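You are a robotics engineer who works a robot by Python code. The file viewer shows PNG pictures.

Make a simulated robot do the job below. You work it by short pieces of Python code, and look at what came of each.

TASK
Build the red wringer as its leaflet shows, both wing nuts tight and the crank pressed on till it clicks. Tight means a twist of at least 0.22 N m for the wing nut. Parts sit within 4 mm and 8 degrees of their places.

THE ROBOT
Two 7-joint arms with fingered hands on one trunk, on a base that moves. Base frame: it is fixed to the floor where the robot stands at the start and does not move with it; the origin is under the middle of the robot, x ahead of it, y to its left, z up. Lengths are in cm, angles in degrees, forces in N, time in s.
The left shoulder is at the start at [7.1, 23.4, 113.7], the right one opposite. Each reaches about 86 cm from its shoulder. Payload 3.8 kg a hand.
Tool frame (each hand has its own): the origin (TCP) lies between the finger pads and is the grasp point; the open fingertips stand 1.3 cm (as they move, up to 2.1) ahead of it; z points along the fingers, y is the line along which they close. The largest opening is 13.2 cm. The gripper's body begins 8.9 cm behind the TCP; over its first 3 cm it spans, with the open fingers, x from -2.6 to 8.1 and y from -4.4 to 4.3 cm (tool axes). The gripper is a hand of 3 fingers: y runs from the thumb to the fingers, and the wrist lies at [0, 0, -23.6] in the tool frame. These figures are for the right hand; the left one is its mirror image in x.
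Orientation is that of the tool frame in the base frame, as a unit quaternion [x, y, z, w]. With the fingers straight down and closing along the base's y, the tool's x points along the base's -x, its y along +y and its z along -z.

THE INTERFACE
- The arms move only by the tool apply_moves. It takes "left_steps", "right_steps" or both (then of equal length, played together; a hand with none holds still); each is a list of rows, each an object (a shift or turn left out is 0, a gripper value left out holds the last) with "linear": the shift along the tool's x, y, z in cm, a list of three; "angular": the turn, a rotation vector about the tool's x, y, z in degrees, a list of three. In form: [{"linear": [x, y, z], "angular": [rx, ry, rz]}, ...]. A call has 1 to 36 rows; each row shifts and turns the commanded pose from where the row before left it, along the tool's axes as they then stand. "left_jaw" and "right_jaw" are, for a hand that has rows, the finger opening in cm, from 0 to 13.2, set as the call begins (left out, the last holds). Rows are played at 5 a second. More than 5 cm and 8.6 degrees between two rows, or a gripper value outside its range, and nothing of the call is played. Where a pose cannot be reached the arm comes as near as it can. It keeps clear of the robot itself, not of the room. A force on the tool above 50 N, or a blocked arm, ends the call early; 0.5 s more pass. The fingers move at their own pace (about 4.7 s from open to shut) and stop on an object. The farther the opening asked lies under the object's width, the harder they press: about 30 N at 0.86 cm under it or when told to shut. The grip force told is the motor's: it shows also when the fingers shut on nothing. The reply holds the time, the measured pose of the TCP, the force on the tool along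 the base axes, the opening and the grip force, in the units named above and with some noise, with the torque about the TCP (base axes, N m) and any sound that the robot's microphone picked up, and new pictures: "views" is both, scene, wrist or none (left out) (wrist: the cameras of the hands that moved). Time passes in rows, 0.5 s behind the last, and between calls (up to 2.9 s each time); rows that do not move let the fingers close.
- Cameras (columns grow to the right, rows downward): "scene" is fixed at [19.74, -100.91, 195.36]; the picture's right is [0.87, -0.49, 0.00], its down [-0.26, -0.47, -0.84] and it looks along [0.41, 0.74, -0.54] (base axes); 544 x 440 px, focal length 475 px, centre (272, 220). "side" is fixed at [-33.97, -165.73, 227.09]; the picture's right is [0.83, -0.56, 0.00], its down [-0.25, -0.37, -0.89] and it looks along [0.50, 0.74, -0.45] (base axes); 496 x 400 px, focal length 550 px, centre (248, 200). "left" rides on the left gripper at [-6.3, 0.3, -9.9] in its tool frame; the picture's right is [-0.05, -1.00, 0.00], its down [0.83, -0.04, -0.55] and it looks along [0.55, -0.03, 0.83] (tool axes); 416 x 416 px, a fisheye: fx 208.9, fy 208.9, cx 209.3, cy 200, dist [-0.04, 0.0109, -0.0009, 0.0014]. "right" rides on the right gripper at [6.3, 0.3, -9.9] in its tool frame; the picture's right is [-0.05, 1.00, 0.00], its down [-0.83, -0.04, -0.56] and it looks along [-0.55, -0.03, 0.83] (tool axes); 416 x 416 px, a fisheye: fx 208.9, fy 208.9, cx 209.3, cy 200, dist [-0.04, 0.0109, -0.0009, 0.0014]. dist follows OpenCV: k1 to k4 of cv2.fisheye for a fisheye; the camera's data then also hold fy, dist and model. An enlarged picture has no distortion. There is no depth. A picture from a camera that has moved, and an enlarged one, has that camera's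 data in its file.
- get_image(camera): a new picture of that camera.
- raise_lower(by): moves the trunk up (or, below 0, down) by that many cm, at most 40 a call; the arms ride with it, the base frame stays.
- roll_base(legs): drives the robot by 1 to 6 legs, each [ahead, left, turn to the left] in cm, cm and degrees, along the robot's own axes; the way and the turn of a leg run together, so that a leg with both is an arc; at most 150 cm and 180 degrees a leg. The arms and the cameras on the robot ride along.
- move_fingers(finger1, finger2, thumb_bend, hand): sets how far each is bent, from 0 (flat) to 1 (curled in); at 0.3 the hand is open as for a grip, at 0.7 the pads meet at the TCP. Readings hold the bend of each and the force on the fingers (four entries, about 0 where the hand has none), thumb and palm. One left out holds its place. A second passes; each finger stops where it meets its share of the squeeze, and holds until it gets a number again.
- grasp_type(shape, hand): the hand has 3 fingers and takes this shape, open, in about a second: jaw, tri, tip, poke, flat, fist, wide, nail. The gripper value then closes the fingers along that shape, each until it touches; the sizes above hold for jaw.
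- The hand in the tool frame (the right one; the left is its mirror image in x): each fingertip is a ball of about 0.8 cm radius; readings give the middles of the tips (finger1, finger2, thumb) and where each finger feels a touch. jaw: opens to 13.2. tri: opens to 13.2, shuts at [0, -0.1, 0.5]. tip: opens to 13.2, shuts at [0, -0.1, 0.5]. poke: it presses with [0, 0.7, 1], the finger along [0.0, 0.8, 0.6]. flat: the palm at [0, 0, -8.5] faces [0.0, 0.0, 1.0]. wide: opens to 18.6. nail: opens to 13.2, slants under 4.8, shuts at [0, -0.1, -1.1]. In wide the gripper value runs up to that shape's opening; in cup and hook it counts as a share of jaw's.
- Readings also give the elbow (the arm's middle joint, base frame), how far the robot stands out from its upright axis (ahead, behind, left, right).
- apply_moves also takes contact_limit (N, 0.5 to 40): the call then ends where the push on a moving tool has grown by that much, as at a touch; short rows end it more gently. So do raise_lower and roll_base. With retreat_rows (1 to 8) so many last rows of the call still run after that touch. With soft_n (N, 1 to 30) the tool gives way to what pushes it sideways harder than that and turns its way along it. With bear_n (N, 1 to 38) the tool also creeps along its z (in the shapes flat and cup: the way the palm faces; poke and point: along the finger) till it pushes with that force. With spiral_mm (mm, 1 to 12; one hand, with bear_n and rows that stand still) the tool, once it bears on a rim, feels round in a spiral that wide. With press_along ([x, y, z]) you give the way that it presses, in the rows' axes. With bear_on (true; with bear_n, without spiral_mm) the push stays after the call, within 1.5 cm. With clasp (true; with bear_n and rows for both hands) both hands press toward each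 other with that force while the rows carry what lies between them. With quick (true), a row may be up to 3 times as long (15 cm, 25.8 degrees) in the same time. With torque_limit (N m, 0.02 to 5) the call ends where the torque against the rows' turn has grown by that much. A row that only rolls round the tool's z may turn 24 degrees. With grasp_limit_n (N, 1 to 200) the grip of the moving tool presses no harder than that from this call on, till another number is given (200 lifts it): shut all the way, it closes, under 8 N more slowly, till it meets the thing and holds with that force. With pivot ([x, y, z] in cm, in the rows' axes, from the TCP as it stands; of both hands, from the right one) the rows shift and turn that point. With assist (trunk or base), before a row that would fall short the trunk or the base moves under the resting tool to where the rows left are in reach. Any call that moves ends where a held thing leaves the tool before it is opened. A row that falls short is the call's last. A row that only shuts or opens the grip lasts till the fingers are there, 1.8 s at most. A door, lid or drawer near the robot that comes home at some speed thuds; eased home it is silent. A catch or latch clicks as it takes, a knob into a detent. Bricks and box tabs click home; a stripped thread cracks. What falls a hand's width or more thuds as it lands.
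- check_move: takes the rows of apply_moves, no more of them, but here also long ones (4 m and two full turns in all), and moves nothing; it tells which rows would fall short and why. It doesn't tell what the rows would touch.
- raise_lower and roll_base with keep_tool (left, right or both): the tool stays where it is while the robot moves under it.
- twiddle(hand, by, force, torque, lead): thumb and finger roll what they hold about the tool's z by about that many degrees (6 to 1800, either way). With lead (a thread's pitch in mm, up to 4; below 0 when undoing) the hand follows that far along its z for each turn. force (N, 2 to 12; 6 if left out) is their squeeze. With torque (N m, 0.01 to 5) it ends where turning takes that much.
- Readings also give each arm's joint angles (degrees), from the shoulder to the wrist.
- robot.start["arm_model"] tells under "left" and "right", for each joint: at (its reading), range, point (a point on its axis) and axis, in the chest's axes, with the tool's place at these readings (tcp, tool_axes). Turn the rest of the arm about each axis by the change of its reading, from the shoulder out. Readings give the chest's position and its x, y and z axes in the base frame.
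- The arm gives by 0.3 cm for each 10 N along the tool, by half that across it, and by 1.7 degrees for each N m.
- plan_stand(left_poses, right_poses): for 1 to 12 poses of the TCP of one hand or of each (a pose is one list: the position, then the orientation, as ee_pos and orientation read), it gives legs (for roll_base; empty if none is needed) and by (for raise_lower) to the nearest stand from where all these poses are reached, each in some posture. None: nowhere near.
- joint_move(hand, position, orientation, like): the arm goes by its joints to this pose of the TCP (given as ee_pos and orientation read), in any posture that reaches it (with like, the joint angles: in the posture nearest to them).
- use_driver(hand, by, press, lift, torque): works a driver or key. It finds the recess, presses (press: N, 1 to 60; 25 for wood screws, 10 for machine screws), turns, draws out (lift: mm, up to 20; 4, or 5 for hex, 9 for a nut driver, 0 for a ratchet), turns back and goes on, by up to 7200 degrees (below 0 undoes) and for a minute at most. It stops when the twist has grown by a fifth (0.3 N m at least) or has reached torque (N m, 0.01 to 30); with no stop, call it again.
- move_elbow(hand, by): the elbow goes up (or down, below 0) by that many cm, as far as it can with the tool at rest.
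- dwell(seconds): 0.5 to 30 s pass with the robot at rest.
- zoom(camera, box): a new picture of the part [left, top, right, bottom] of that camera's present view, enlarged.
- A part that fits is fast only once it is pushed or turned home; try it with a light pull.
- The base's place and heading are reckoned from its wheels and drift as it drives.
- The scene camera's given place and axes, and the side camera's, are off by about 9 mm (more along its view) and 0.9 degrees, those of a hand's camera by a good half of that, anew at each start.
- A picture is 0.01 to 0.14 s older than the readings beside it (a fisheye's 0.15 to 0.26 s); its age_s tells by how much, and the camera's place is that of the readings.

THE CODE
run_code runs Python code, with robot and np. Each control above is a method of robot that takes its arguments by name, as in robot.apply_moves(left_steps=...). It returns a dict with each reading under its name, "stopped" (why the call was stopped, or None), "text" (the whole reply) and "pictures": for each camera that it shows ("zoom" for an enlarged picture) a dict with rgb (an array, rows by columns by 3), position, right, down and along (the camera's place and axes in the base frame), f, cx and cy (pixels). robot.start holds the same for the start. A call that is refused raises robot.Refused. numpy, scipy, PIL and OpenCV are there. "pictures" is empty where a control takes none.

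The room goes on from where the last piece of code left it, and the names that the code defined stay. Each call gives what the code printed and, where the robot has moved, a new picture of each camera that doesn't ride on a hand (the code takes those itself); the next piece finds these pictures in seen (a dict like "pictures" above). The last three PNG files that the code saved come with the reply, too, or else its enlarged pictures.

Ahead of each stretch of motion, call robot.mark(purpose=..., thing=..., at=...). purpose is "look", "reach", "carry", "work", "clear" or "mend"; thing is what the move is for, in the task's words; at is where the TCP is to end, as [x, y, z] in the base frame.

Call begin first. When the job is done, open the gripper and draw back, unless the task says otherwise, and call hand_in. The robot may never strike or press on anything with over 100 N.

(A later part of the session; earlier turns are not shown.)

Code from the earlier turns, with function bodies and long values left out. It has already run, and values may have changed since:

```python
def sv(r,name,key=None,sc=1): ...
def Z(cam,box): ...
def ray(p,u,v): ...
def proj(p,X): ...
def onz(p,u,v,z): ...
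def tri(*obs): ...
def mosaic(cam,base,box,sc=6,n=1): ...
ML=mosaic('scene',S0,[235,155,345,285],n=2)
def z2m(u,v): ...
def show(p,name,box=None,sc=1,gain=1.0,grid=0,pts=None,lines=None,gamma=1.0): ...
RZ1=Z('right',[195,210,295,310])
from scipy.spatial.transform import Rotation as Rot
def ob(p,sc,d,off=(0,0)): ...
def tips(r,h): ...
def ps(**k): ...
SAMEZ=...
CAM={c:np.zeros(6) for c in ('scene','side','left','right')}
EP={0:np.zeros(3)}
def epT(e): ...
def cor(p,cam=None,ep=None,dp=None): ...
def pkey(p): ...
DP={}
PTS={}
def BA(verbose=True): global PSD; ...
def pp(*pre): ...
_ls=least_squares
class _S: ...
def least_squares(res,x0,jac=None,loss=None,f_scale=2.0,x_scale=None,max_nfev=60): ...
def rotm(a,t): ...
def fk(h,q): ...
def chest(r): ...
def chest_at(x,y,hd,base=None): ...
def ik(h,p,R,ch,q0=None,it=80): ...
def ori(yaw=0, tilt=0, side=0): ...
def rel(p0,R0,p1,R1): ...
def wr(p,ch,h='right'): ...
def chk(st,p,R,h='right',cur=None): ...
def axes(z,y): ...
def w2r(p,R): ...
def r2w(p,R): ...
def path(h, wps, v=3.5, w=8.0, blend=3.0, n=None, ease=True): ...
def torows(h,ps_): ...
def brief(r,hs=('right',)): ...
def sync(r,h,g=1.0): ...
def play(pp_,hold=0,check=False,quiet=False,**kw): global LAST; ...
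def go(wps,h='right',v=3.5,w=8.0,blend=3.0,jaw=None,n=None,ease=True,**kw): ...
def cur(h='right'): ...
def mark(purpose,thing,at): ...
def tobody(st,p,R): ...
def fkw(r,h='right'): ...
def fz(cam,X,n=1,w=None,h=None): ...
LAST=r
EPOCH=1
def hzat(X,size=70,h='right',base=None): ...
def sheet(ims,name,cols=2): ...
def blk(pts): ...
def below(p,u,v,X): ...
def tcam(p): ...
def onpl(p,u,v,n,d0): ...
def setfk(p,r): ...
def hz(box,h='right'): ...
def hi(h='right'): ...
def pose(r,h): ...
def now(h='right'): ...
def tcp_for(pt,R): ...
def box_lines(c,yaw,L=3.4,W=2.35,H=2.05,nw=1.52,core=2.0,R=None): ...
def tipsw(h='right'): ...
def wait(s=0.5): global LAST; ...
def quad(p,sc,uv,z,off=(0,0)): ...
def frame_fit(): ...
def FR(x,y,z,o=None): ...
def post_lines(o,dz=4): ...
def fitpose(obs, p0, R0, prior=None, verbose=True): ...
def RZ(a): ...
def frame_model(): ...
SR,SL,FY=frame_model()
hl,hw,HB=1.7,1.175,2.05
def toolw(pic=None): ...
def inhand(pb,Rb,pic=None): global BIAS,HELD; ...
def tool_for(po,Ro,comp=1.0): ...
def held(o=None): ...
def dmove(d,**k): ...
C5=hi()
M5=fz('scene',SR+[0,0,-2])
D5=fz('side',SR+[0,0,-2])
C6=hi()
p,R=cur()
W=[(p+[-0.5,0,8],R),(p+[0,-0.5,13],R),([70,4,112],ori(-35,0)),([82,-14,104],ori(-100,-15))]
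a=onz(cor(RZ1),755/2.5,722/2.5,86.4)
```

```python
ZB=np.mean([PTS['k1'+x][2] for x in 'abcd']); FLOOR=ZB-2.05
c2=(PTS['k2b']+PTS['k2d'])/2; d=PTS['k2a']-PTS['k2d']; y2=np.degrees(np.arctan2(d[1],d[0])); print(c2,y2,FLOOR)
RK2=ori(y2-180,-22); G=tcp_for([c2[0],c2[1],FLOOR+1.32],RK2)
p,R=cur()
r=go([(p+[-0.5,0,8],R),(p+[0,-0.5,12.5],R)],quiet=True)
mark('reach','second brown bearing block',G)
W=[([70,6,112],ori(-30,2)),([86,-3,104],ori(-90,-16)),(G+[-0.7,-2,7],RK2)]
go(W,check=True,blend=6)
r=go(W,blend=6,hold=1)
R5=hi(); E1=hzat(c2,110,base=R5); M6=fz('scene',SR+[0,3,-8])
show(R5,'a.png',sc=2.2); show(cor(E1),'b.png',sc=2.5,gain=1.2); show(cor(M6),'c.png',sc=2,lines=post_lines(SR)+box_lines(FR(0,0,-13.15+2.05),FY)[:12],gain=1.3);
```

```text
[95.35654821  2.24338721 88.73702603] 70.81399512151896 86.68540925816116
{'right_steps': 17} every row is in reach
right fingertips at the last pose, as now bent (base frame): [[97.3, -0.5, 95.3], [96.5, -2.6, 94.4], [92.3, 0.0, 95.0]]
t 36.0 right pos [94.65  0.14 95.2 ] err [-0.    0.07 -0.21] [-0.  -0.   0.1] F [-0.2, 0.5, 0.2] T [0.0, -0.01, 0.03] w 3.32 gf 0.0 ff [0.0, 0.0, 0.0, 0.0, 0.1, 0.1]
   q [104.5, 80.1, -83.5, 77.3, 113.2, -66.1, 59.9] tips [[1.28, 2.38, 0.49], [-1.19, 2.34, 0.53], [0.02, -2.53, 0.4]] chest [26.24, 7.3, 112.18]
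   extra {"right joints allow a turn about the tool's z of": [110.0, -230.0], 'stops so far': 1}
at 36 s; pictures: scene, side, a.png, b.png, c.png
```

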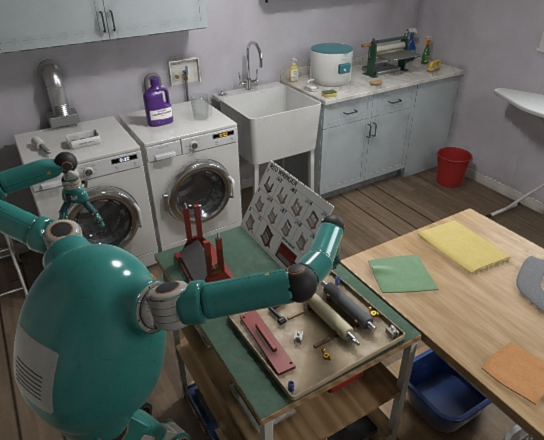

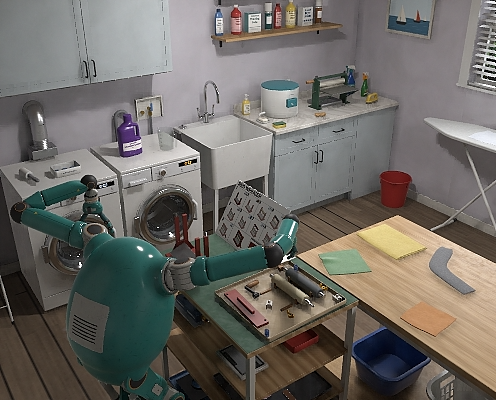

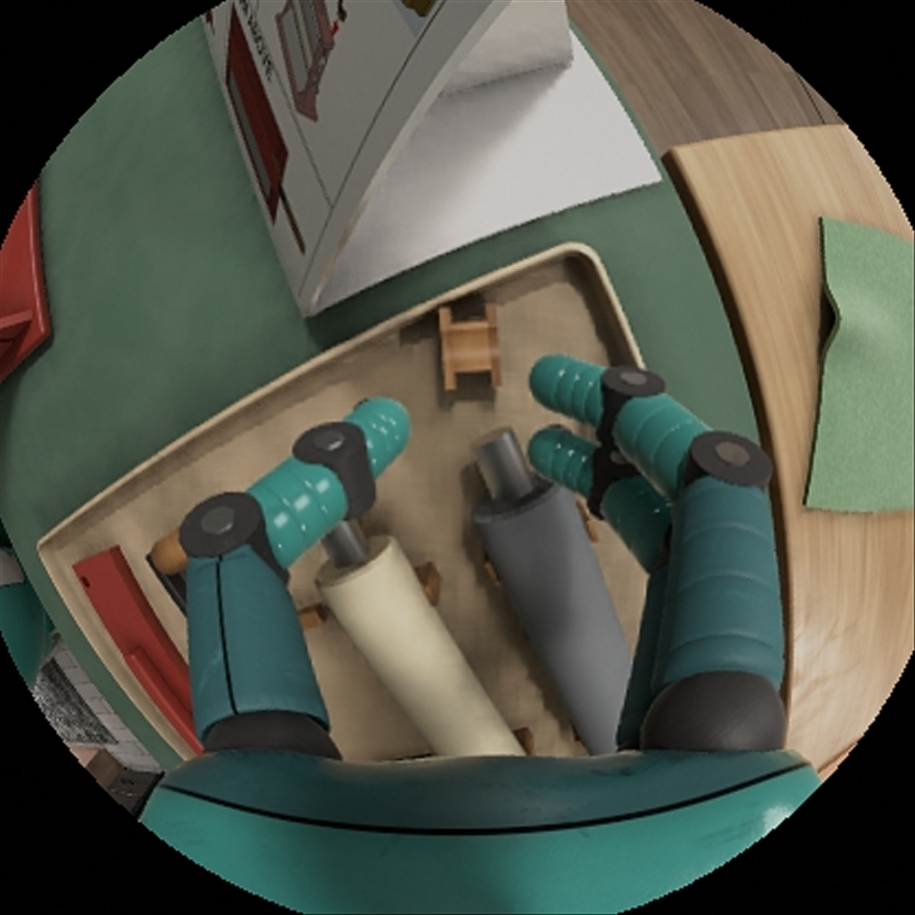

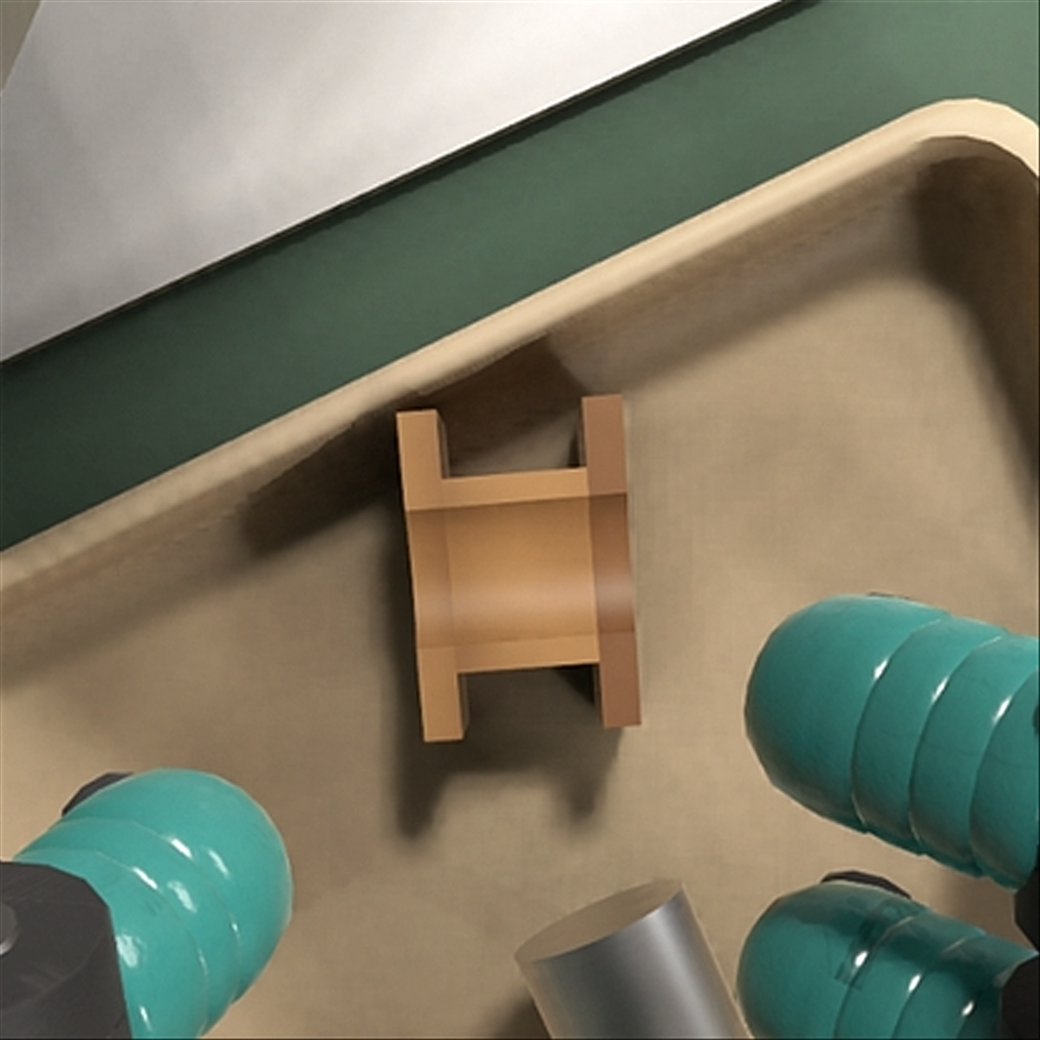

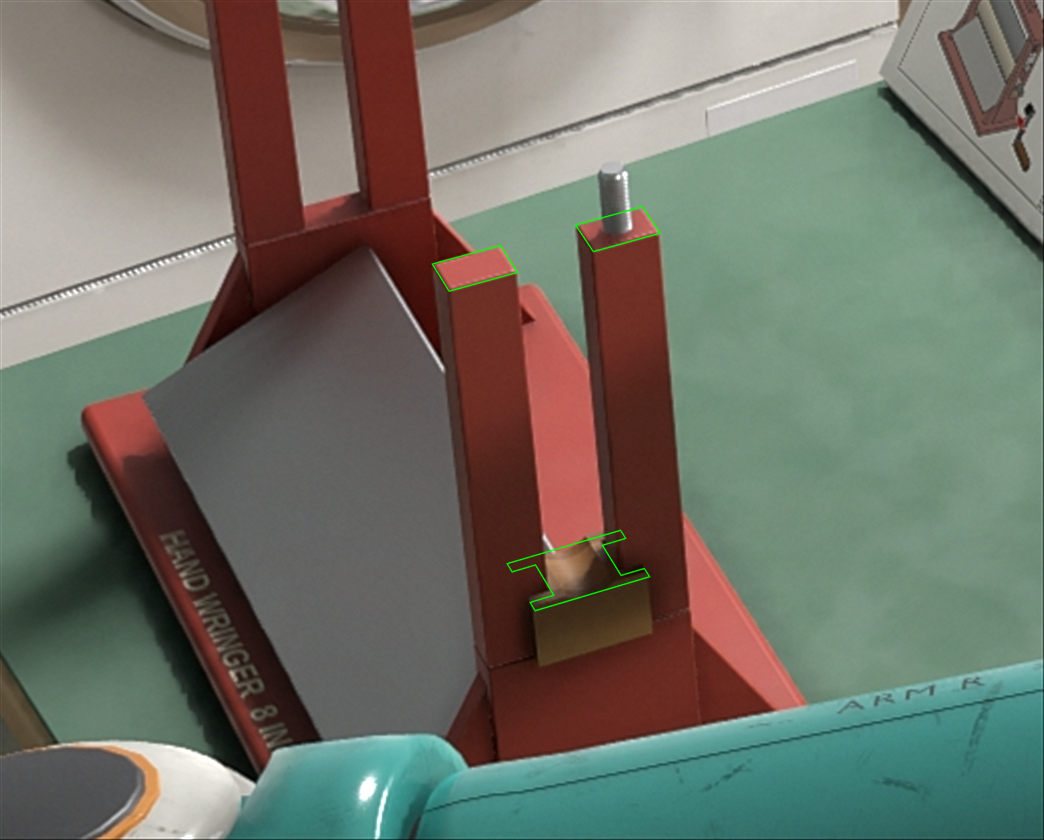

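```python
ob(E1,2.5,dict(k2a=(396,412),k2b=(623,394),k2d=(424,742))); BA(False)
ZB=np.mean([PTS['k1'+x][2] for x in 'abcd']); FLOOR=ZB-2.05
c2,y2=blk(quad(E1,2.5,[(396,412),(623,394),(641,724),(424,742)],ZB)); print(c2,y2,DP[pkey(E1)].round(2),EP[1],CAM['right'])
o1,d1=ray(cor(ML),362,757); _,d2=ray(cor(ML),595,312); n=np.cross(d1,d2)
for uv in ((312,316),(400,145),(445,85),(520,2)): print(onpl(cor(R5),uv[0]/2.2,uv[1]/2.2,n,n@o1).round(1))
print('rim',np.round(quad(E1,2.5,[(0,585),(500,345),(900,160)],88.4),2))
BIAS=DP[pkey(E1)][:3]
RK2=ori(y2-180,-22); G=tcp_for([c2[0],c2[1],FLOOR+1.34],RK2)-BIAS
print('cam corners',(G+RK2.apply([[7.4,1.6,-9.2],[7.4,-1,-9.2],[8.1,-1,-10.7],[8.1,1.6,-10.7]])).round(1))
E2=hzat([87.5,-4,89.5],90,base=R5); E3=hzat([95.5,-4,89.5],90,base=R5)
sheet([show(p,None,sc=2,gain=1.2) for p in (E2,E3)],'a.png')
```

```text
[95.35295577  2.18727252 88.73328007] 72.26586054054553 [-0.02  0.02  0.01  0.02  0.01 -0.02] [-0.05170739  0.85184344  0.61368776] [-0.20681037  0.09849202 -0.64880845  0.11792769 -0.60015574  0.24582118]
[111.5  -8.8 159.6]
[95.9  9.9 92.5]
[99.9 17.3 83.8]
[ 78.6 -27.3 141.4]
rim [[ 90.14   4.15  88.4 ]
 [ 96.     4.39  88.4 ]
 [100.4    4.51  88.4 ]]
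cam corners [[ 97.9   4.8  99.7]
 [ 95.5   5.6  99.7]
 [ 95.5   5.6 101.4]
 [ 98.    4.8 101.4]]
at 36 s; pictures: a.png
```

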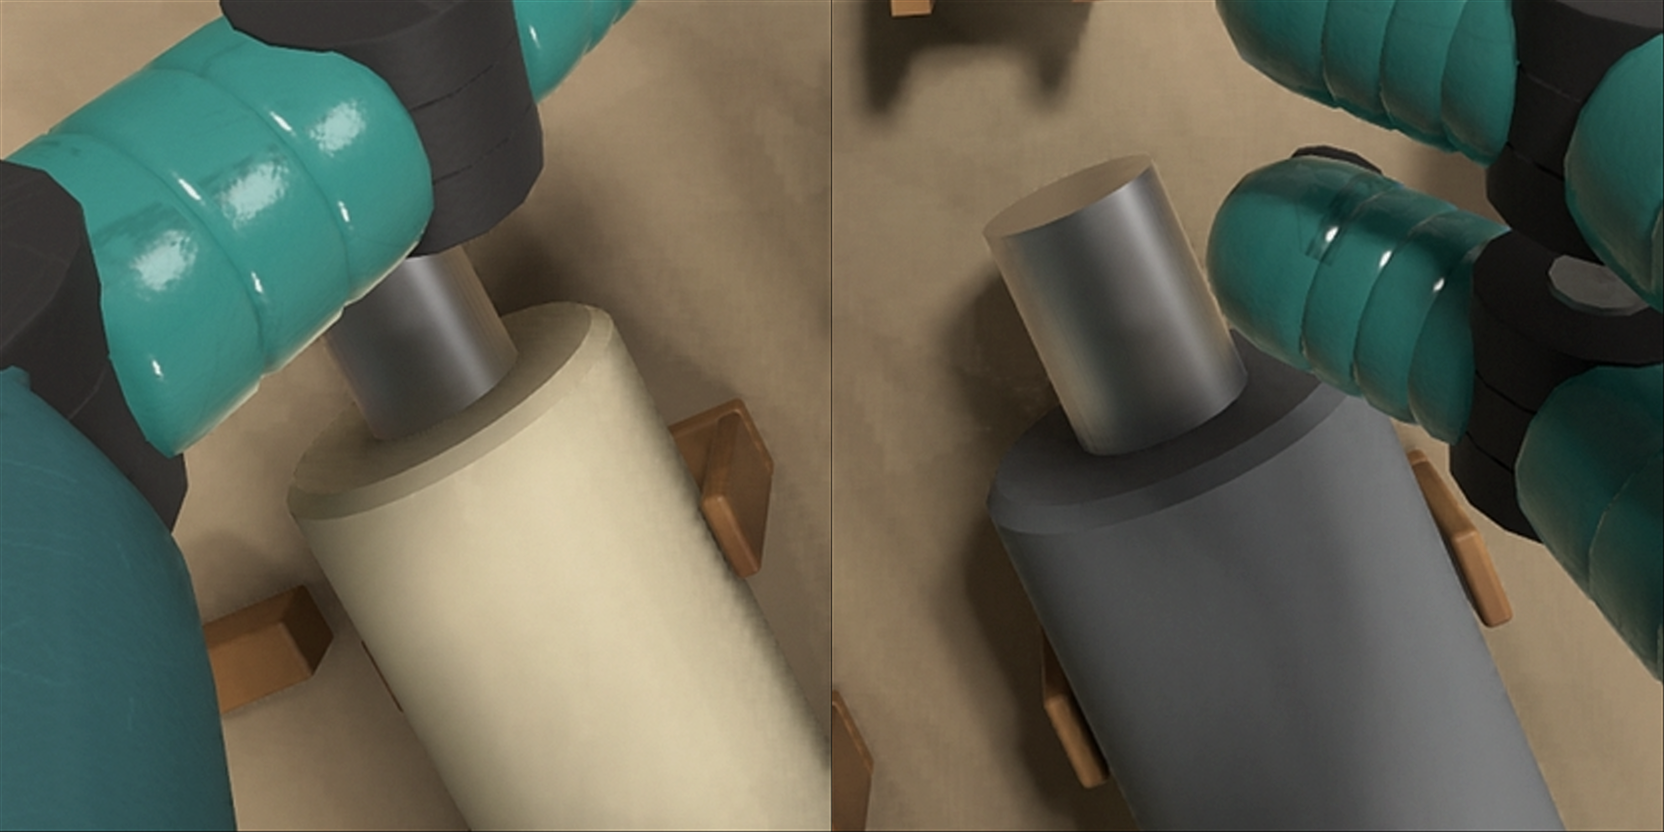

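```python
print(np.round(quad(R5,2.2,[(312,316),(662,181)],86.4),2))
def cmp(p): return np.array(p,float)-(now()[0]-cur()[0])
r=go([(cmp(G+[-0.1,-0.3,2.6]),RK2),(cmp(G),RK2)],v=0.6,blend=1,contact_limit=4)
E4=hzat(c2,130); show(cor(E4),'a.png',sc=2,lines=box_lines(c2,y2)[:12]);
```

```text
[[ 88.96   6.63  86.4 ]
 [107.64   6.92  86.4 ]]
t 39.5 right pos [95.33  1.88 88.47] err [-0.04 -0.05 -0.15] [-0.1  0.1 -0.3] F [0.3, 0.5, 1.0] T [-0.01, 0.01, 0.0] w 3.32 gf 0.1 ff [0.0, 0.1, 0.0, 0.0, 0.1, 0.0]
   q [97.9, 74.7, -83.4, 74.1, 111.6, -59.8, 57.9] tips [[1.28, 2.38, 0.49], [-1.19, 2.34, 0.53], [0.02, -2.53, 0.4]] chest [26.24, 7.29, 112.18]
   extra {"right joints allow a turn about the tool's z of": [120.0, -230.0], 'stops so far': 1}
at 39 s; pictures: scene, side, a.png
```

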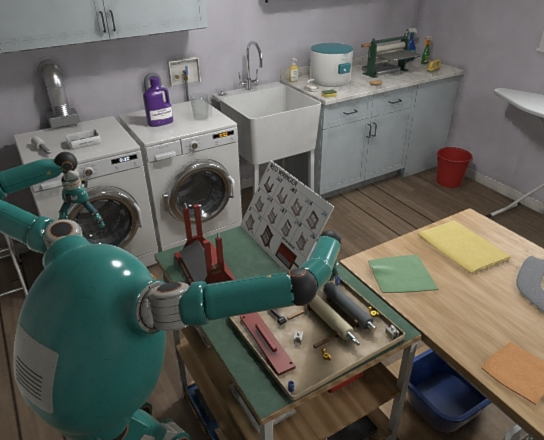

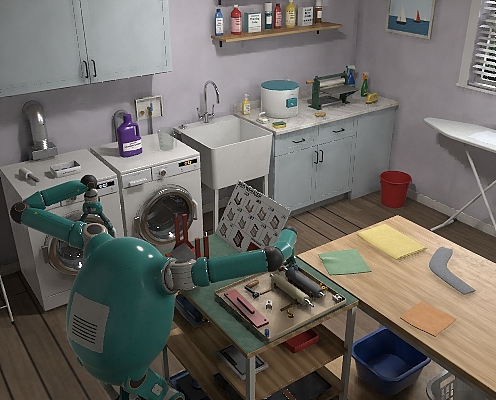

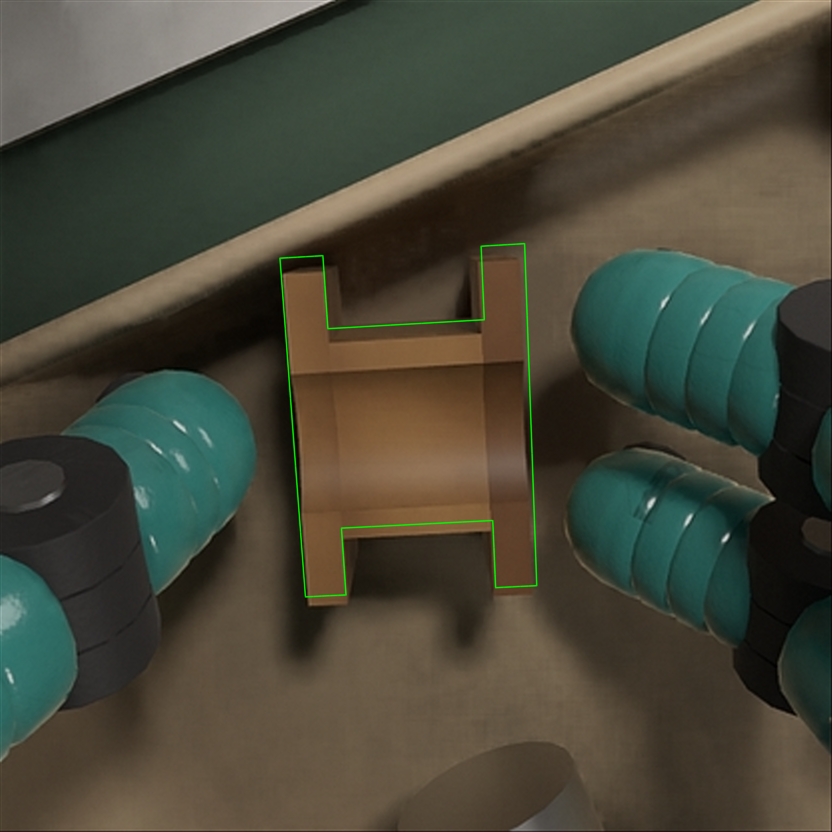

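```python
r=go([],jaw=1.2,hold=2,grasp_limit_n=15)
assert r['right_grip_width']>1.7
mark('carry','second brown bearing block',SL-[0,0,7.5])
p,R=cur()
W=[(p+[-0.1,-0.5,4],R),(p+[-3,-2.5,10],R),([82,3,109],ori(-70,-20)),([76,20,113.5],ori(FY-24,-20))]
go(W,check=True,blend=5)
r=go(W,blend=5)
def drive(legs,**k):
    global LAST,EPOCH
    r=robot.roll_base(legs=legs,**k); LAST=r; EP[EPOCH+1]=EP[EPOCH].copy(); EPOCH+=1
    for h in('left','right'): sync(r,h)
    brief(r); print(r['robot x, y, heading']); return r
if not r['stopped']:
    d=RZ(-32.7).apply([-0.3,-2.6,0]); r=drive([[float(d[0]),float(d[1]),19]])
    R6=hi(); show(cor(R6),'a.png',sc=2.5,lines=post_lines(SL)+post_lines(SR));
```

```text
t 41.0 right pos [95.31  2.02 88.5 ] err [-0.06  0.09 -0.12] [ 0.   0.  -0.2] F [-0.6, 0.1, -0.1] T [0.0, -0.03, 0.01] w 2.1 gf 15.5 ff [6.7, 6.3, 0.1, 0.0, 13.0, 0.0]
   q [97.9, 74.6, -83.3, 74.1, 111.6, -59.8, 57.9] tips [[1.13, 1.61, 0.51], [-1.18, 1.81, 0.55], [-0.03, -1.74, 0.25]] chest [26.24, 7.29, 112.18]
   extra {'left_mean force': [-0.16, -0.01, -0.23], 'right_mean force': [-0.2, 0.23, -0.12], 'right_touch': [[1.03, 1.14, 0.46], [-1.22, 1.24, 0.5], [0.01, -1.16, 0.36]], "right joints allow a turn about the tool's z of": [120.0, -230.0], 'stops so far': 1}
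{'right_steps': 15} every row is in reach
right fingertips at the last pose, as now bent (base frame): [[75.7, 21.2, 113.4], [77.8, 20.3, 112.6], [75.2, 17.6, 113.2]]
t 44.5 right pos [ 75.85  20.09 113.4 ] err [-0.15  0.09 -0.1 ] [-0.   0.   0.3] F [-1.1, -0.2, 0.3] T [-0.03, 0.02, 0.02] w 2.09 gf 15.5 ff [6.3, 6.8, 0.0, 0.0, 13.0, 0.0]
   q [125.2, 49.3, -71.1, 62.6, 123.6, -106.1, 11.9] tips [[1.13, 1.61, 0.51], [-1.21, 1.82, 0.45], [-0.02, -1.74, 0.37]] chest [26.23, 7.29, 112.22]
   extra {'right_touch': [[1.06, 1.06, 0.43], [-1.14, 1.25, 0.4], [0.0, -1.15, 0.37]], "right joints allow a turn about the tool's z of": [170.0, -190.0], 'stops so far': 1}
t 46.0 right pos [ 68.67  33.46 113.53] err [0. 0. 0.] [-0.  0.  0.] F [0.3, 0.4, 0.2] T [-0.01, 0.04, 0.0] w 2.09 gf 14.9 ff [6.2, 6.8, 0.1, 0.1, 13.0, 0.0]
   q [125.2, 49.4, -71.1, 62.6, 123.6, -106.1, 12.0] tips [[1.13, 1.61, 0.51], [-1.21, 1.82, 0.45], [-0.02, -1.74, 0.37]] chest [25.46, 5.61, 112.34]
   extra {'right_touch': [[1.13, 1.01, 0.42], [-1.19, 1.22, 0.36], [0.02, -1.28, 0.47]], 'stops so far': 1}
[23.85, 3.6, 41.7]
at 46 s; pictures: scene, side, a.png
```

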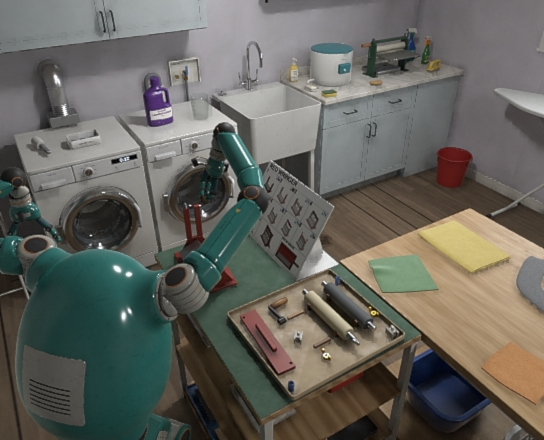

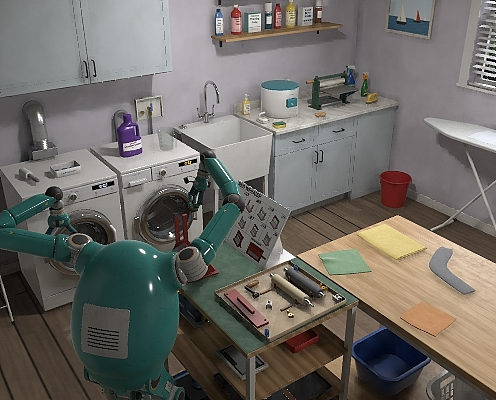

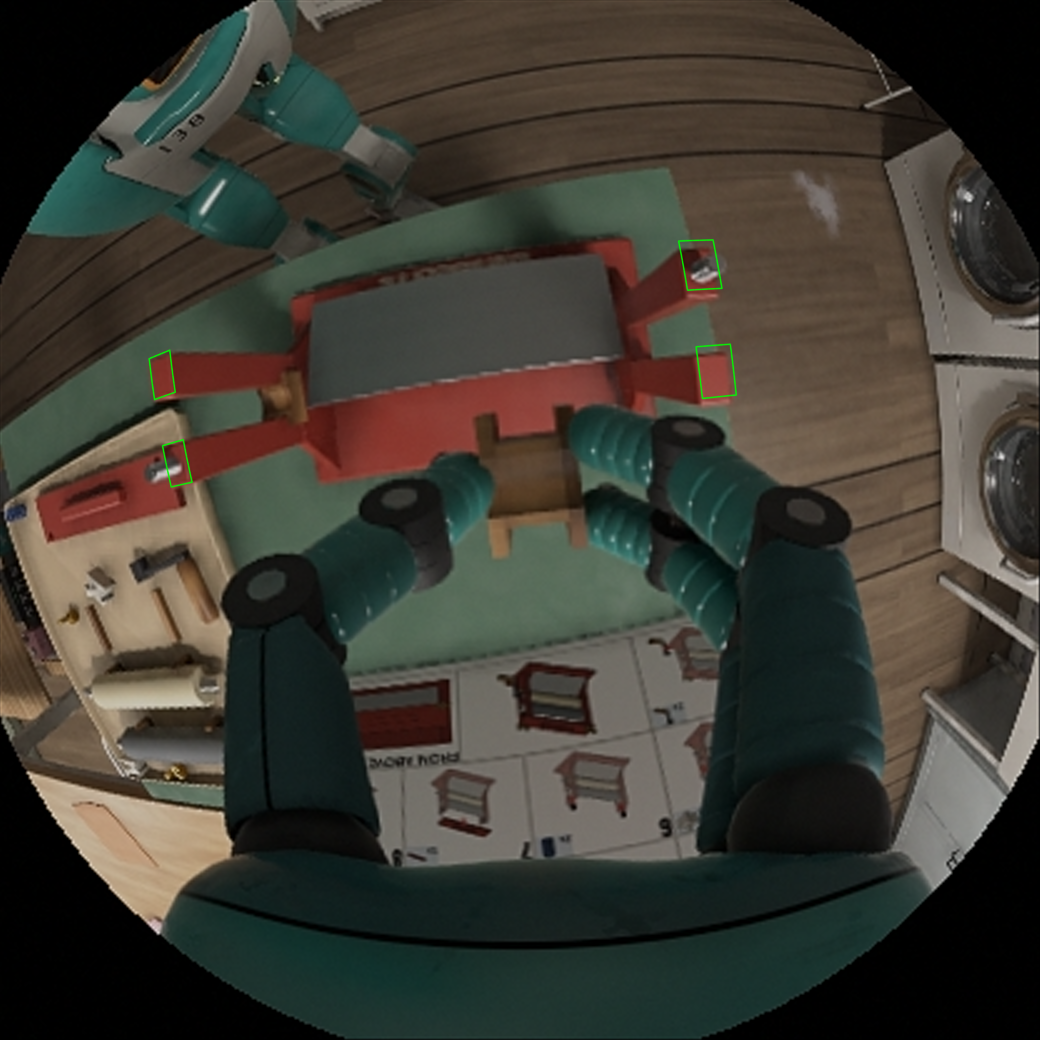

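```python
F1=hz([165,145,265,245]); show(F1,'a.png',sc=2.5,gain=1.5);
```

```text
at 46 s; pictures: a.png
```

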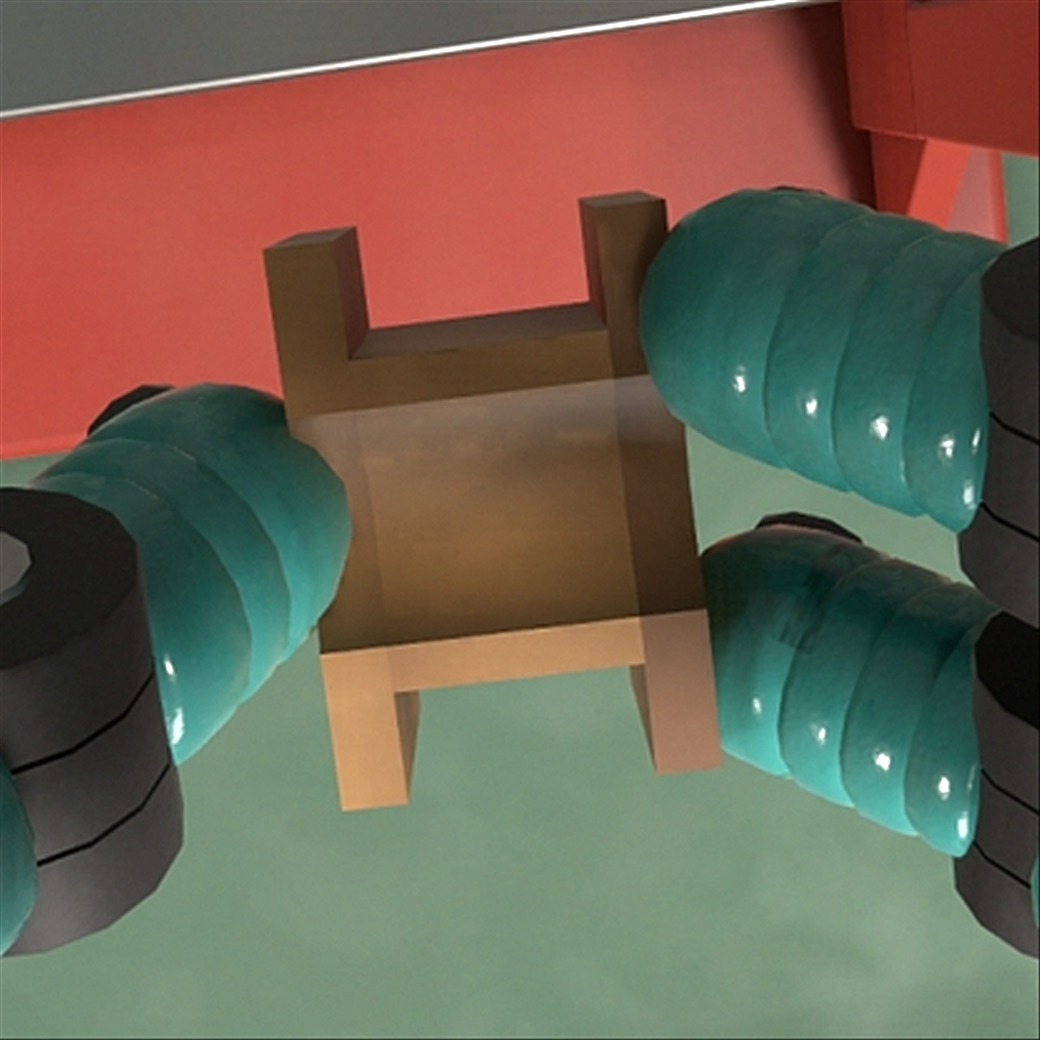

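```python
def L_F1(hw,HB,nw=.76,co=1.0): return [((-hl,-hw,HB),264,252),((-hl,hw,HB),666,198),((hl,-hw,HB),342,811),((hl,hw,HB),722,768),((-hl,-nw,HB),332,243),((-co,-nw,HB),350,361),((-co,nw,HB),608,329),((-hl,nw,HB),596,207),((hl,-nw,HB),409,804),((co,-nw,HB),394,692),((co,nw,HB),644,663),((hl,nw,HB),655,774),
 ((-hl,-hw,0),295,234),((-hl,-nw,0),355,226),((-co,-nw,0),370,330),((-co,nw,0),590,302),((-hl,nw,0),579,197),((-hl,hw,0),639,190)]
Tc=tcam(F1); R00=ori(0,-22).inv()
def res(x):
    L=L_F1(*x[6:]); R=Rot.from_rotvec(x[3:6])*R00
    return (proj(Tc,x[:3]+R.apply([l[0] for l in L]))-np.array([l[1:] for l in L])/2.5).ravel()
s=_ls(res,[0,0,1.6,0,0,0,1.17,2.05,.76,1.0]); print(s.x.round(3),np.degrees(s.x[3:6]).round(1),np.sqrt(np.mean(s.fun**2)))
hw=1.15; HB=2.0
pt,Rt=fitpose([(Tc,2.5,(0,0),L_F1(hw,HB,.75,1.0))],np.array([0,0,1.6]),R00); HELD=(pt,Rt); BIAS=np.zeros(3); print(pt, np.degrees((R00.inv()*Rt).as_rotvec()))
print('touch in block frame',Rt.inv().apply(np.array(LAST['right_touch'])-pt).round(2))
W=[tool_for(SL+[0,-0.5,3.6],RZ(FY)),tool_for(SL+[0,0,2.7],RZ(FY))]
go(W,check=True,v=2.5,w=5)
```

```text
[-0.616 -0.13   1.745  0.039  0.007 -0.059  1.16   2.055  0.755  1.002] [ 2.2  0.4 -3.4] 0.35546266556284
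fit rms 0.38 max 1.0 sd [0.02 0.01 0.03 0.25 0.28 0.21]
[-0.58056109 -0.1283743   1.67114365] [-0.80138271  0.4308384   3.95790217]
touch in block frame [[-1.05  1.19  1.81]
 [ 1.14  1.26  1.01]
 [-0.2  -1.16  1.32]]
{'right_steps': 5} every row is in reach
right fingertips at the last pose, as now bent (base frame): [[64.5, 41.7, 111.3], [66.8, 41.6, 110.5], [65.2, 38.2, 110.9]]
at 46 s; pictures: scene, side
```

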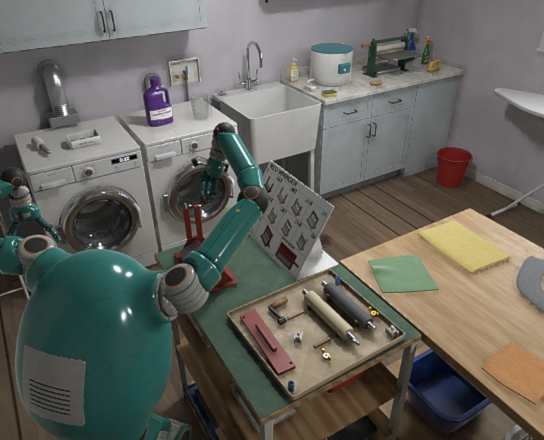

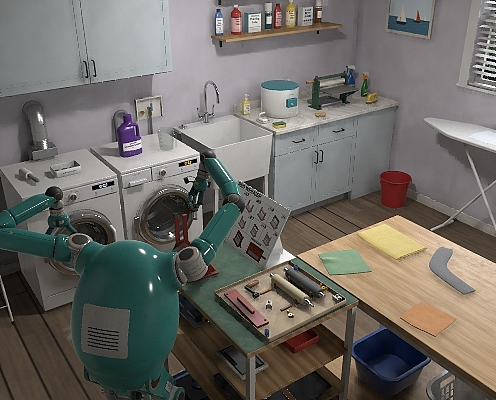

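```python
hw=1.16; HB=2.05
pt,Rt=fitpose([(Tc,2.5,(0,0),L_F1(hw,HB,.755,1.0))],np.array([0,0,1.6]),R00); HELD=(pt,Rt)
r=go([tool_for(SL+[0,-0.5,3.6],RZ(FY)),tool_for(SL+[0,0,2.6],RZ(FY))],v=2.5,w=5,hold=2); held(SL)
R7=hi(); G1=hzat(SL+[-1,0,1.5],120,base=R7); G2=hzat(SR+[0,0,-4],70,base=R7); M7=fz('scene',SL+[0,0,2])
show(G1,'a.png',sc=2.5,gain=1.4); show(G2,'b.png',sc=2.5,gain=1.4)
def crop(p,X,w,h):
    u,v=proj(cor(p),X)[0]; b=[int(u-w/2),int(v-h/2),int(u-w/2)+w,int(v-h/2)+h]; print('box',b); return b
bx7=crop(M7,SL+[0,0,2.2],130,120); show(M7,'c.png',box=bx7,sc=8,gain=1.4);
```

```text
fit rms 0.31 max 0.8 sd [0.02 0.01 0.03 0.24 0.28 0.21]
t 47.5 right pos [ 65.11  40.83 111.31] err [-0.06 -0.01 -0.01] [-0.2 -0.2  0.1] F [0.9, -0.2, 0.3] T [0.04, -0.02, 0.0] w 2.09 gf 15.2 ff [6.4, 6.8, 0.0, 0.1, 13.1, 0.0]
   q [125.5, 34.8, -70.7, 47.3, 120.4, -104.7, 8.3] tips [[1.13, 1.61, 0.51], [-1.21, 1.82, 0.45], [-0.02, -1.74, 0.37]] chest [25.44, 5.56, 112.34]
   extra {'left_mean force': [-0.2, 0.06, 0.0], 'right_mean force': [0.07, 0.42, -0.47], 'right_touch': [[1.09, 1.18, 0.54], [-1.23, 1.19, 0.43], [0.03, -1.16, 0.47]], "right joints allow a turn about the tool's z of": [170.0, -180.0], 'stops so far': 1}
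held rel [-0.05 -0.02  2.59] [-0.2 -0.2  0.1]
box [201, 147, 331, 267]
at 48 s; pictures: scene, side, a.png, b.png, c.png
```

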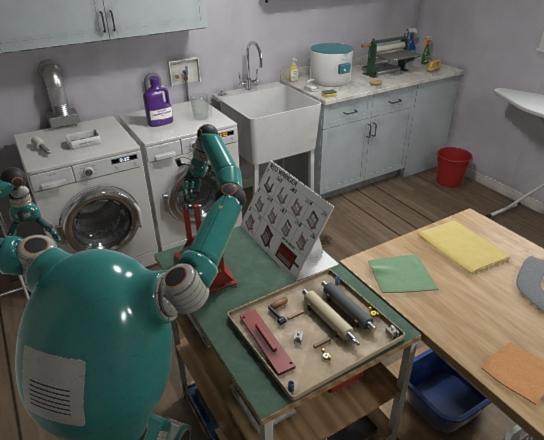

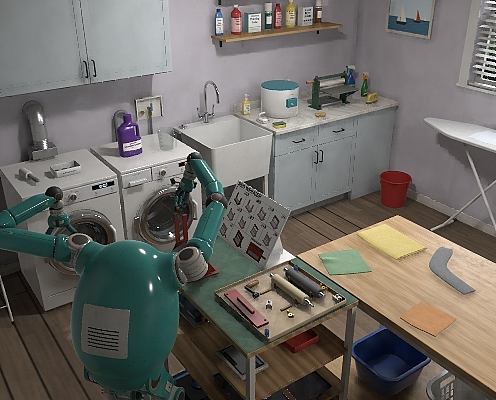

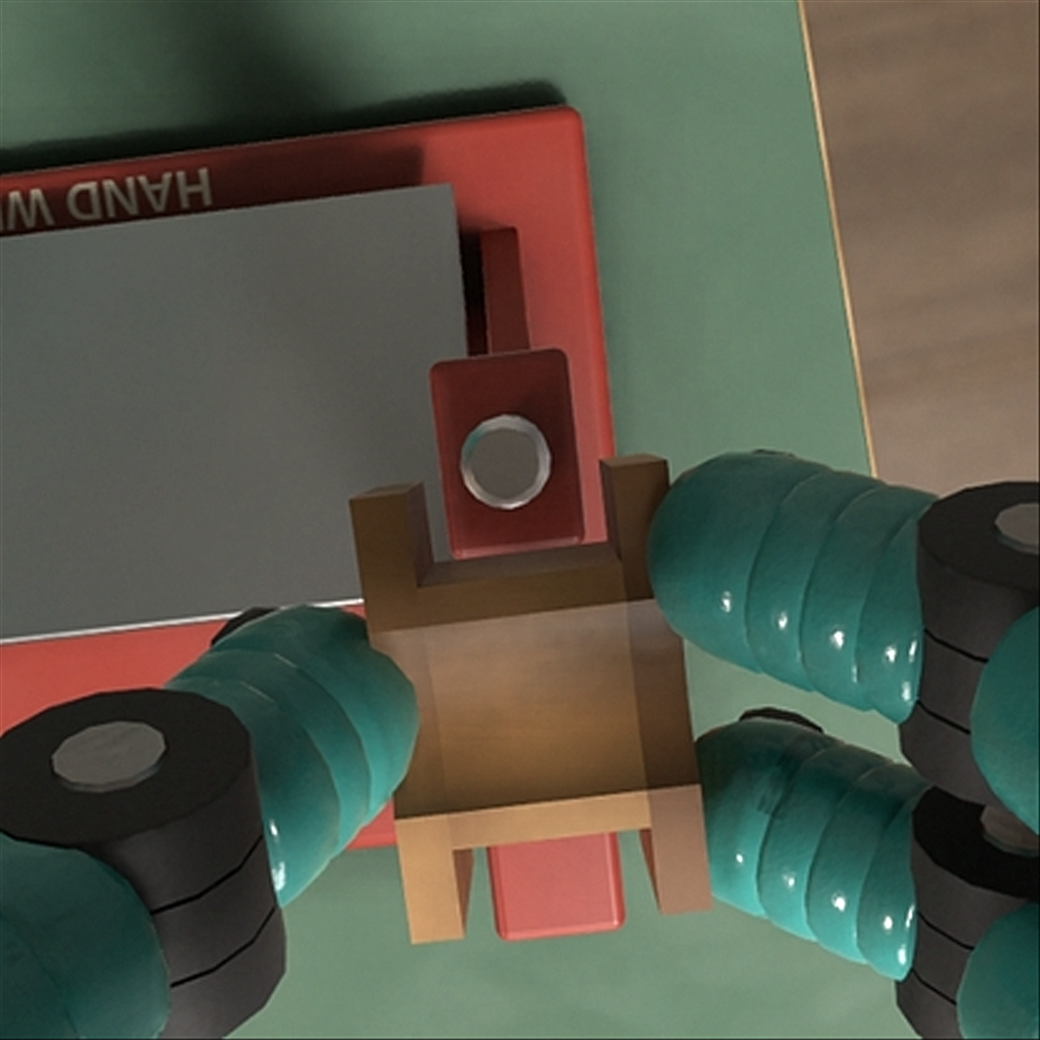

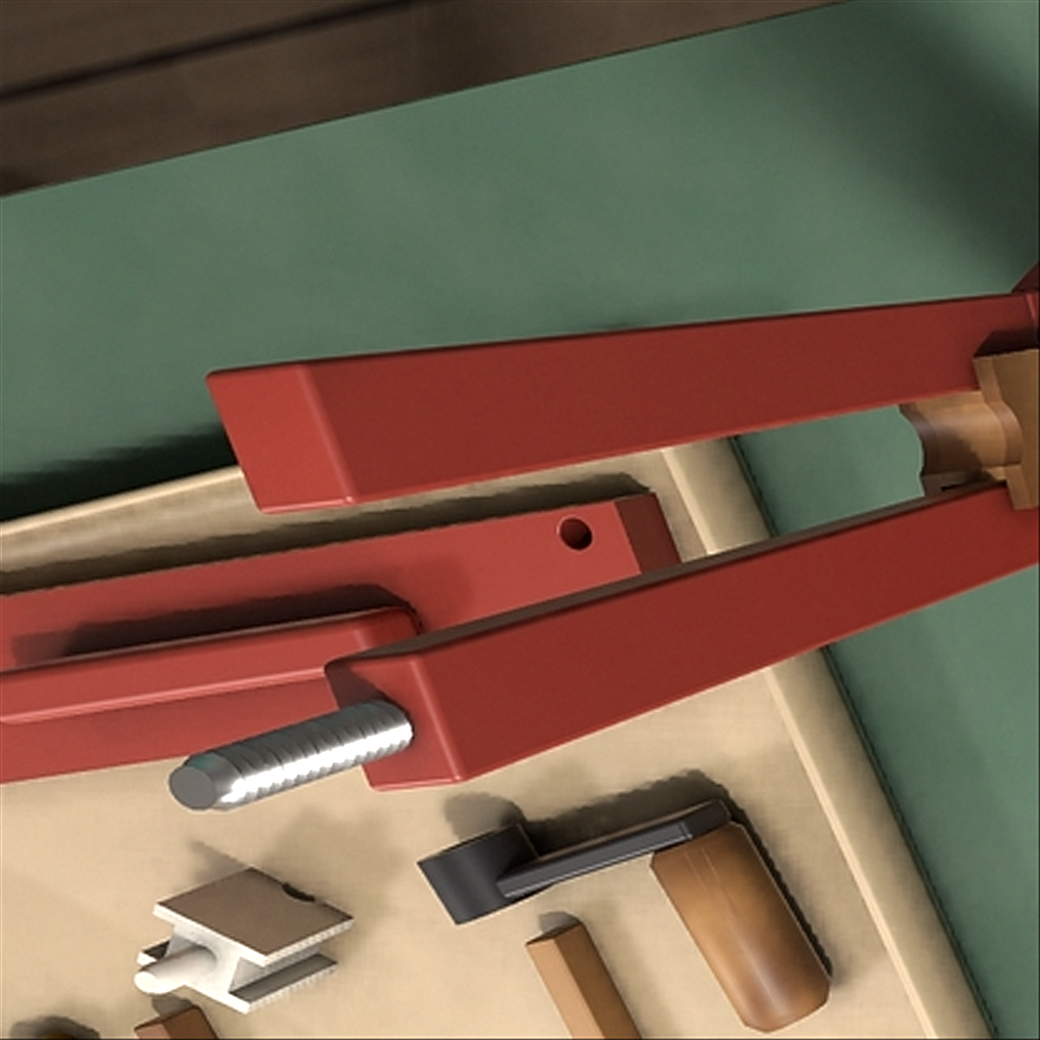

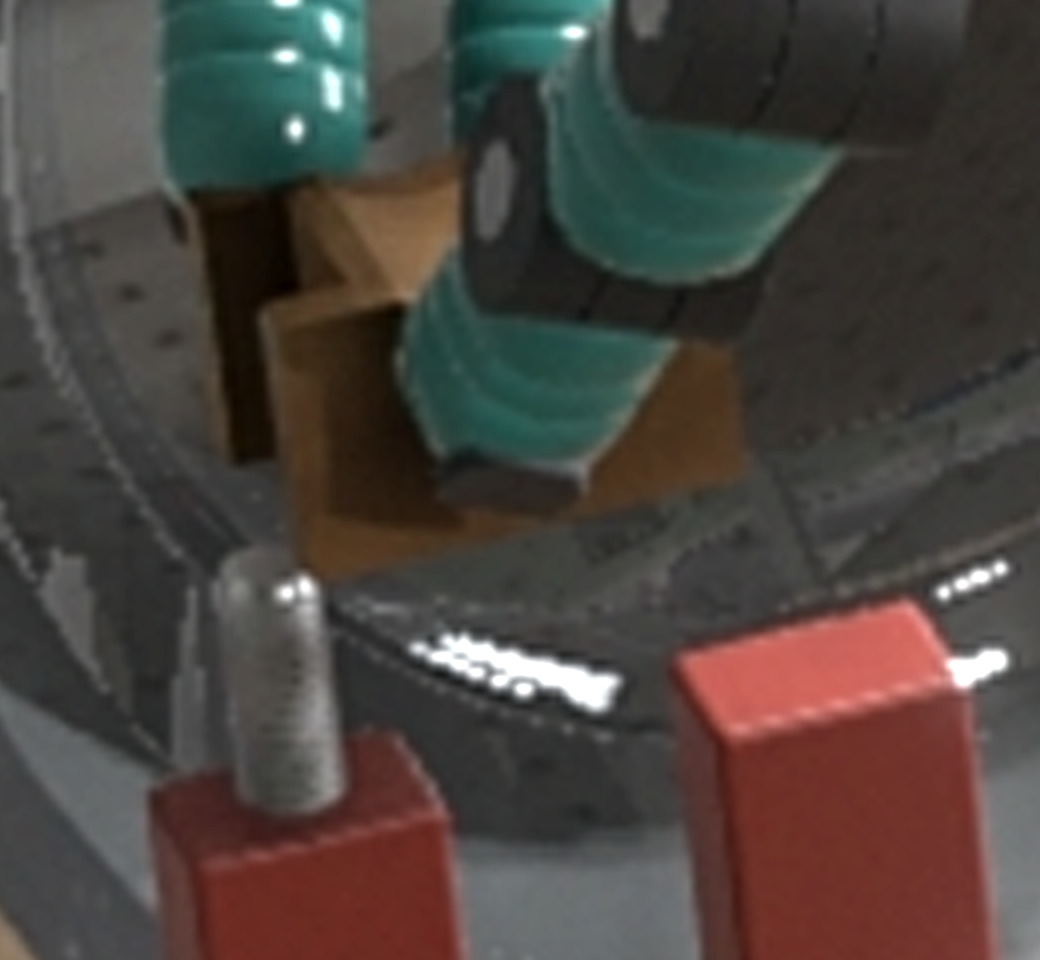

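```python
ob(G1,2.5,dict(pL1a=(428,363),pL1c=(567,347),pL1b=(450,560),pL1d=(586,545),pL2b=(496,942),pL2d=(628,930),st1=(505,461),pl1=(452,184)))
ob(G2,2.5,dict(pR1a=(204,373),pR1b=(258,515),pR1c=(303,362),pR1d=(354,504),pR2a=(322,662),pR2b=(371,792),st2=(194,786),h1=(575,533),b1=(614,502),w1=(144,982),w1d=(154,911),w1a=(262,967),w1b=(247,1013)))
ob(M7,8,dict(pL1a=(200,868),pL1c=(146,790),pL1b=(447,808),pL1d=(393,729),pL2a=(730,742),pL2b=(966,680),pL2c=(670,657),pL2d=(908,597)),bx7[:2])
SAMEZ[7]+=['pL1d','pL2d']
BA(); pp('st'); SR,SL,FY=frame_model(); print(SR,SL,FY,DP[pkey(G1)].round(2))
def L_top(a,b,c,d): return [((-hl,-hw,HB),*a),((-hl,hw,HB),*b),((hl,-hw,HB),*c),((hl,hw,HB),*d)]
bo=[(cor(G1),2.5,(0,0),L_top((350,499),(669,461),(411,944),(712,910))+[((-1,-.755,HB),418,588),((-1,.755,HB),622,564),((1,-.755,HB),452,850),((1,.755,HB),650,828),((-hl,-.755,0),423,481),((-hl,.755,0),599,459),((-1,-.755,0),434,564),((-1,.755,0),608,543)]),
 (cor(M7),8,bx7[:2],[((-hl,-hw,HB),278,333),((-hl,-hw,0),312,586),((hl,-hw,0),752,473)])]
for o in (bo[:1],bo):
    pb,Rb=fitpose(o,SL+[0,0,2.6],RZ(FY)); print(RZ(-FY).apply(pb-SL).round(2),np.degrees((RZ(-FY)*Rb).as_rotvec()).round(1))
o=[(cor(G1),2.5,(0,0),[((-3,-.69,0),428,363),((-3,.69,0),567,347),((-1.1,-.69,0),450,560),((-1.1,.69,0),586,545),((3,-.69,0),496,942),((3,.69,0),628,930)])]
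p3,R3_=fitpose(o,SL,RZ(FY),prior=[3,3,3,.1,.1,3]); print('frame shift',RZ(-FY).apply(p3-SL).round(2),np.degrees((RZ(-FY)*R3_).as_rotvec()).round(1))
```

```text
cost 119.4 754 372
  res k2d ('scene', np.float64(19.74)) [ 2.  -0.2]
  res k1a ('right', np.float64(29.05)) [ 1.9 -0. ]
  res sL2 ('right', np.float64(29.05)) [-1.9  0.7]
  res w1d ('right', np.float64(63.29)) [ 0.1 -2.2]
  res w1a ('right', np.float64(63.29)) [ 0.2 -3.3]
scene [-0.18 -0.06 -1.58 -0.64 -0.08  0.73] [0.16 0.15 0.17 0.05 0.07 0.06]
side [ 0.07 -0.03  0.4   0.45 -0.19  0.23] [0.25 0.21 0.27 0.05 0.07 0.05]
left [ 0.2   0.03  0.65  0.91 -0.72  0.01] [0.14 0.17 0.15 0.25 0.17 0.16]
right [-0.18  0.11 -0.64  0.14 -0.59  0.2 ] [0.05 0.06 0.06 0.07 0.06 0.07]
ep 1 [-0.05  0.9   0.59] [0.07 0.09 0.08]
ep 2 [-0.1   0.92  0.95] [0.11 0.11 0.12]
st1 [ 63.06  40.86 108.8 ] [0.09 0.13 0.07]
st2 [ 65.53  17.69 108.83] [0.08 0.1  0.07]
frame [63.51 17.85 -3.98  1.09  2.99  0.68 22.94] rms 0.017
[ 63.50854016  17.84686637 106.817505  ] [ 65.09913697  40.73151637 106.817505  ] -3.9759468914764655 [-0.    0.    0.    0.05  0.    0.  ]
fit rms 0.17 max 0.4 sd [0.01 0.01 0.04 0.38 0.37 0.22]
[-0.28  0.05  2.62] [-0.3 -0.3  0.3]
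fit rms 0.52 max 1.8 sd [0.01 0.01 0.02 0.38 0.34 0.21]
[-0.28  0.05  2.55] [-0.3 -0.2  0.2]
fit rms 0.64 max 1.2 sd [0.01 0.01 0.06 0.1  0.1  0.21]
frame shift [ 0.   -0.01  0.14] [ 0.   0.  -0.1]
at 48 s; pictures: none, as the robot has not moved
```

```python
inhand(pb,Rb,G1)
r=go([tool_for(SL+[0,0,2.2],RZ(FY)),tool_for(SL+[0,0,0.4],RZ(FY))],v=0.7,blend=0.3,hold=1,quiet=True); po,_=held(SL)
if np.abs(RZ(-FY).apply(po-SL)[:2]).max()<0.15:
    r=go([tool_for(SL+[0,0,0.25],RZ(FY)),tool_for(SL+[0,0,-1.4],RZ(FY))],v=0.3,blend=0,contact_limit=4); held(SL)
G3=hzat(SL+[-0.5,0,0],120); po,Ro=held(); show(cor(G3),'a.png',sc=2,gain=1.3,lines=post_lines(SL)+box_lines(po+Ro.apply([0,0,HB]),0,R=Ro)[:12]);
```

```text
held [-0.66 -0.11  1.82] bias [-0.    0.01  0.  ]
held rel [ 0.11 -0.08  0.41] [ 0.2  0.1 -0.2]
t 50.4 right pos [ 65.24  40.74 108.73] err [ 0.12 -0.16  1.37] [ 0.3 -0.   0.1] F [0.0, 0.0, 0.5] T [-0.03, -0.03, -0.01] w 2.1 gf 15.1 ff [6.4, 7.1, 0.1, 0.0, 13.7, 0.1]
   q [123.0, 36.8, -72.2, 52.1, 121.0, -100.6, 8.6] tips [[1.13, 1.61, 0.51], [-1.26, 1.64, 0.39], [-0.02, -1.74, 0.37]] chest [25.55, 5.45, 112.39]
STOPPED: stopped in row 5 (right hand): the force on the tool changed by as much as was asked; the commanded pose now lies on the row's line, as far along as the tool got
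   extra {'right_touch': [[1.15, 1.05, 0.52], [-1.3, 1.2, 0.37], [0.01, -1.18, 0.4]], "right joints allow a turn about the tool's z of": [170.0, -180.0], 'stops so far': 1, 'stopped in row 5 (right hand)': "the force on the tool changed by as much as was asked; the commanded pose now lies on the row's line, as far along as the tool got"}
held rel [ 0.07 -0.03 -0.02] [0.3 0.1 0.2]
at 50 s; pictures: scene, side, a.png
```

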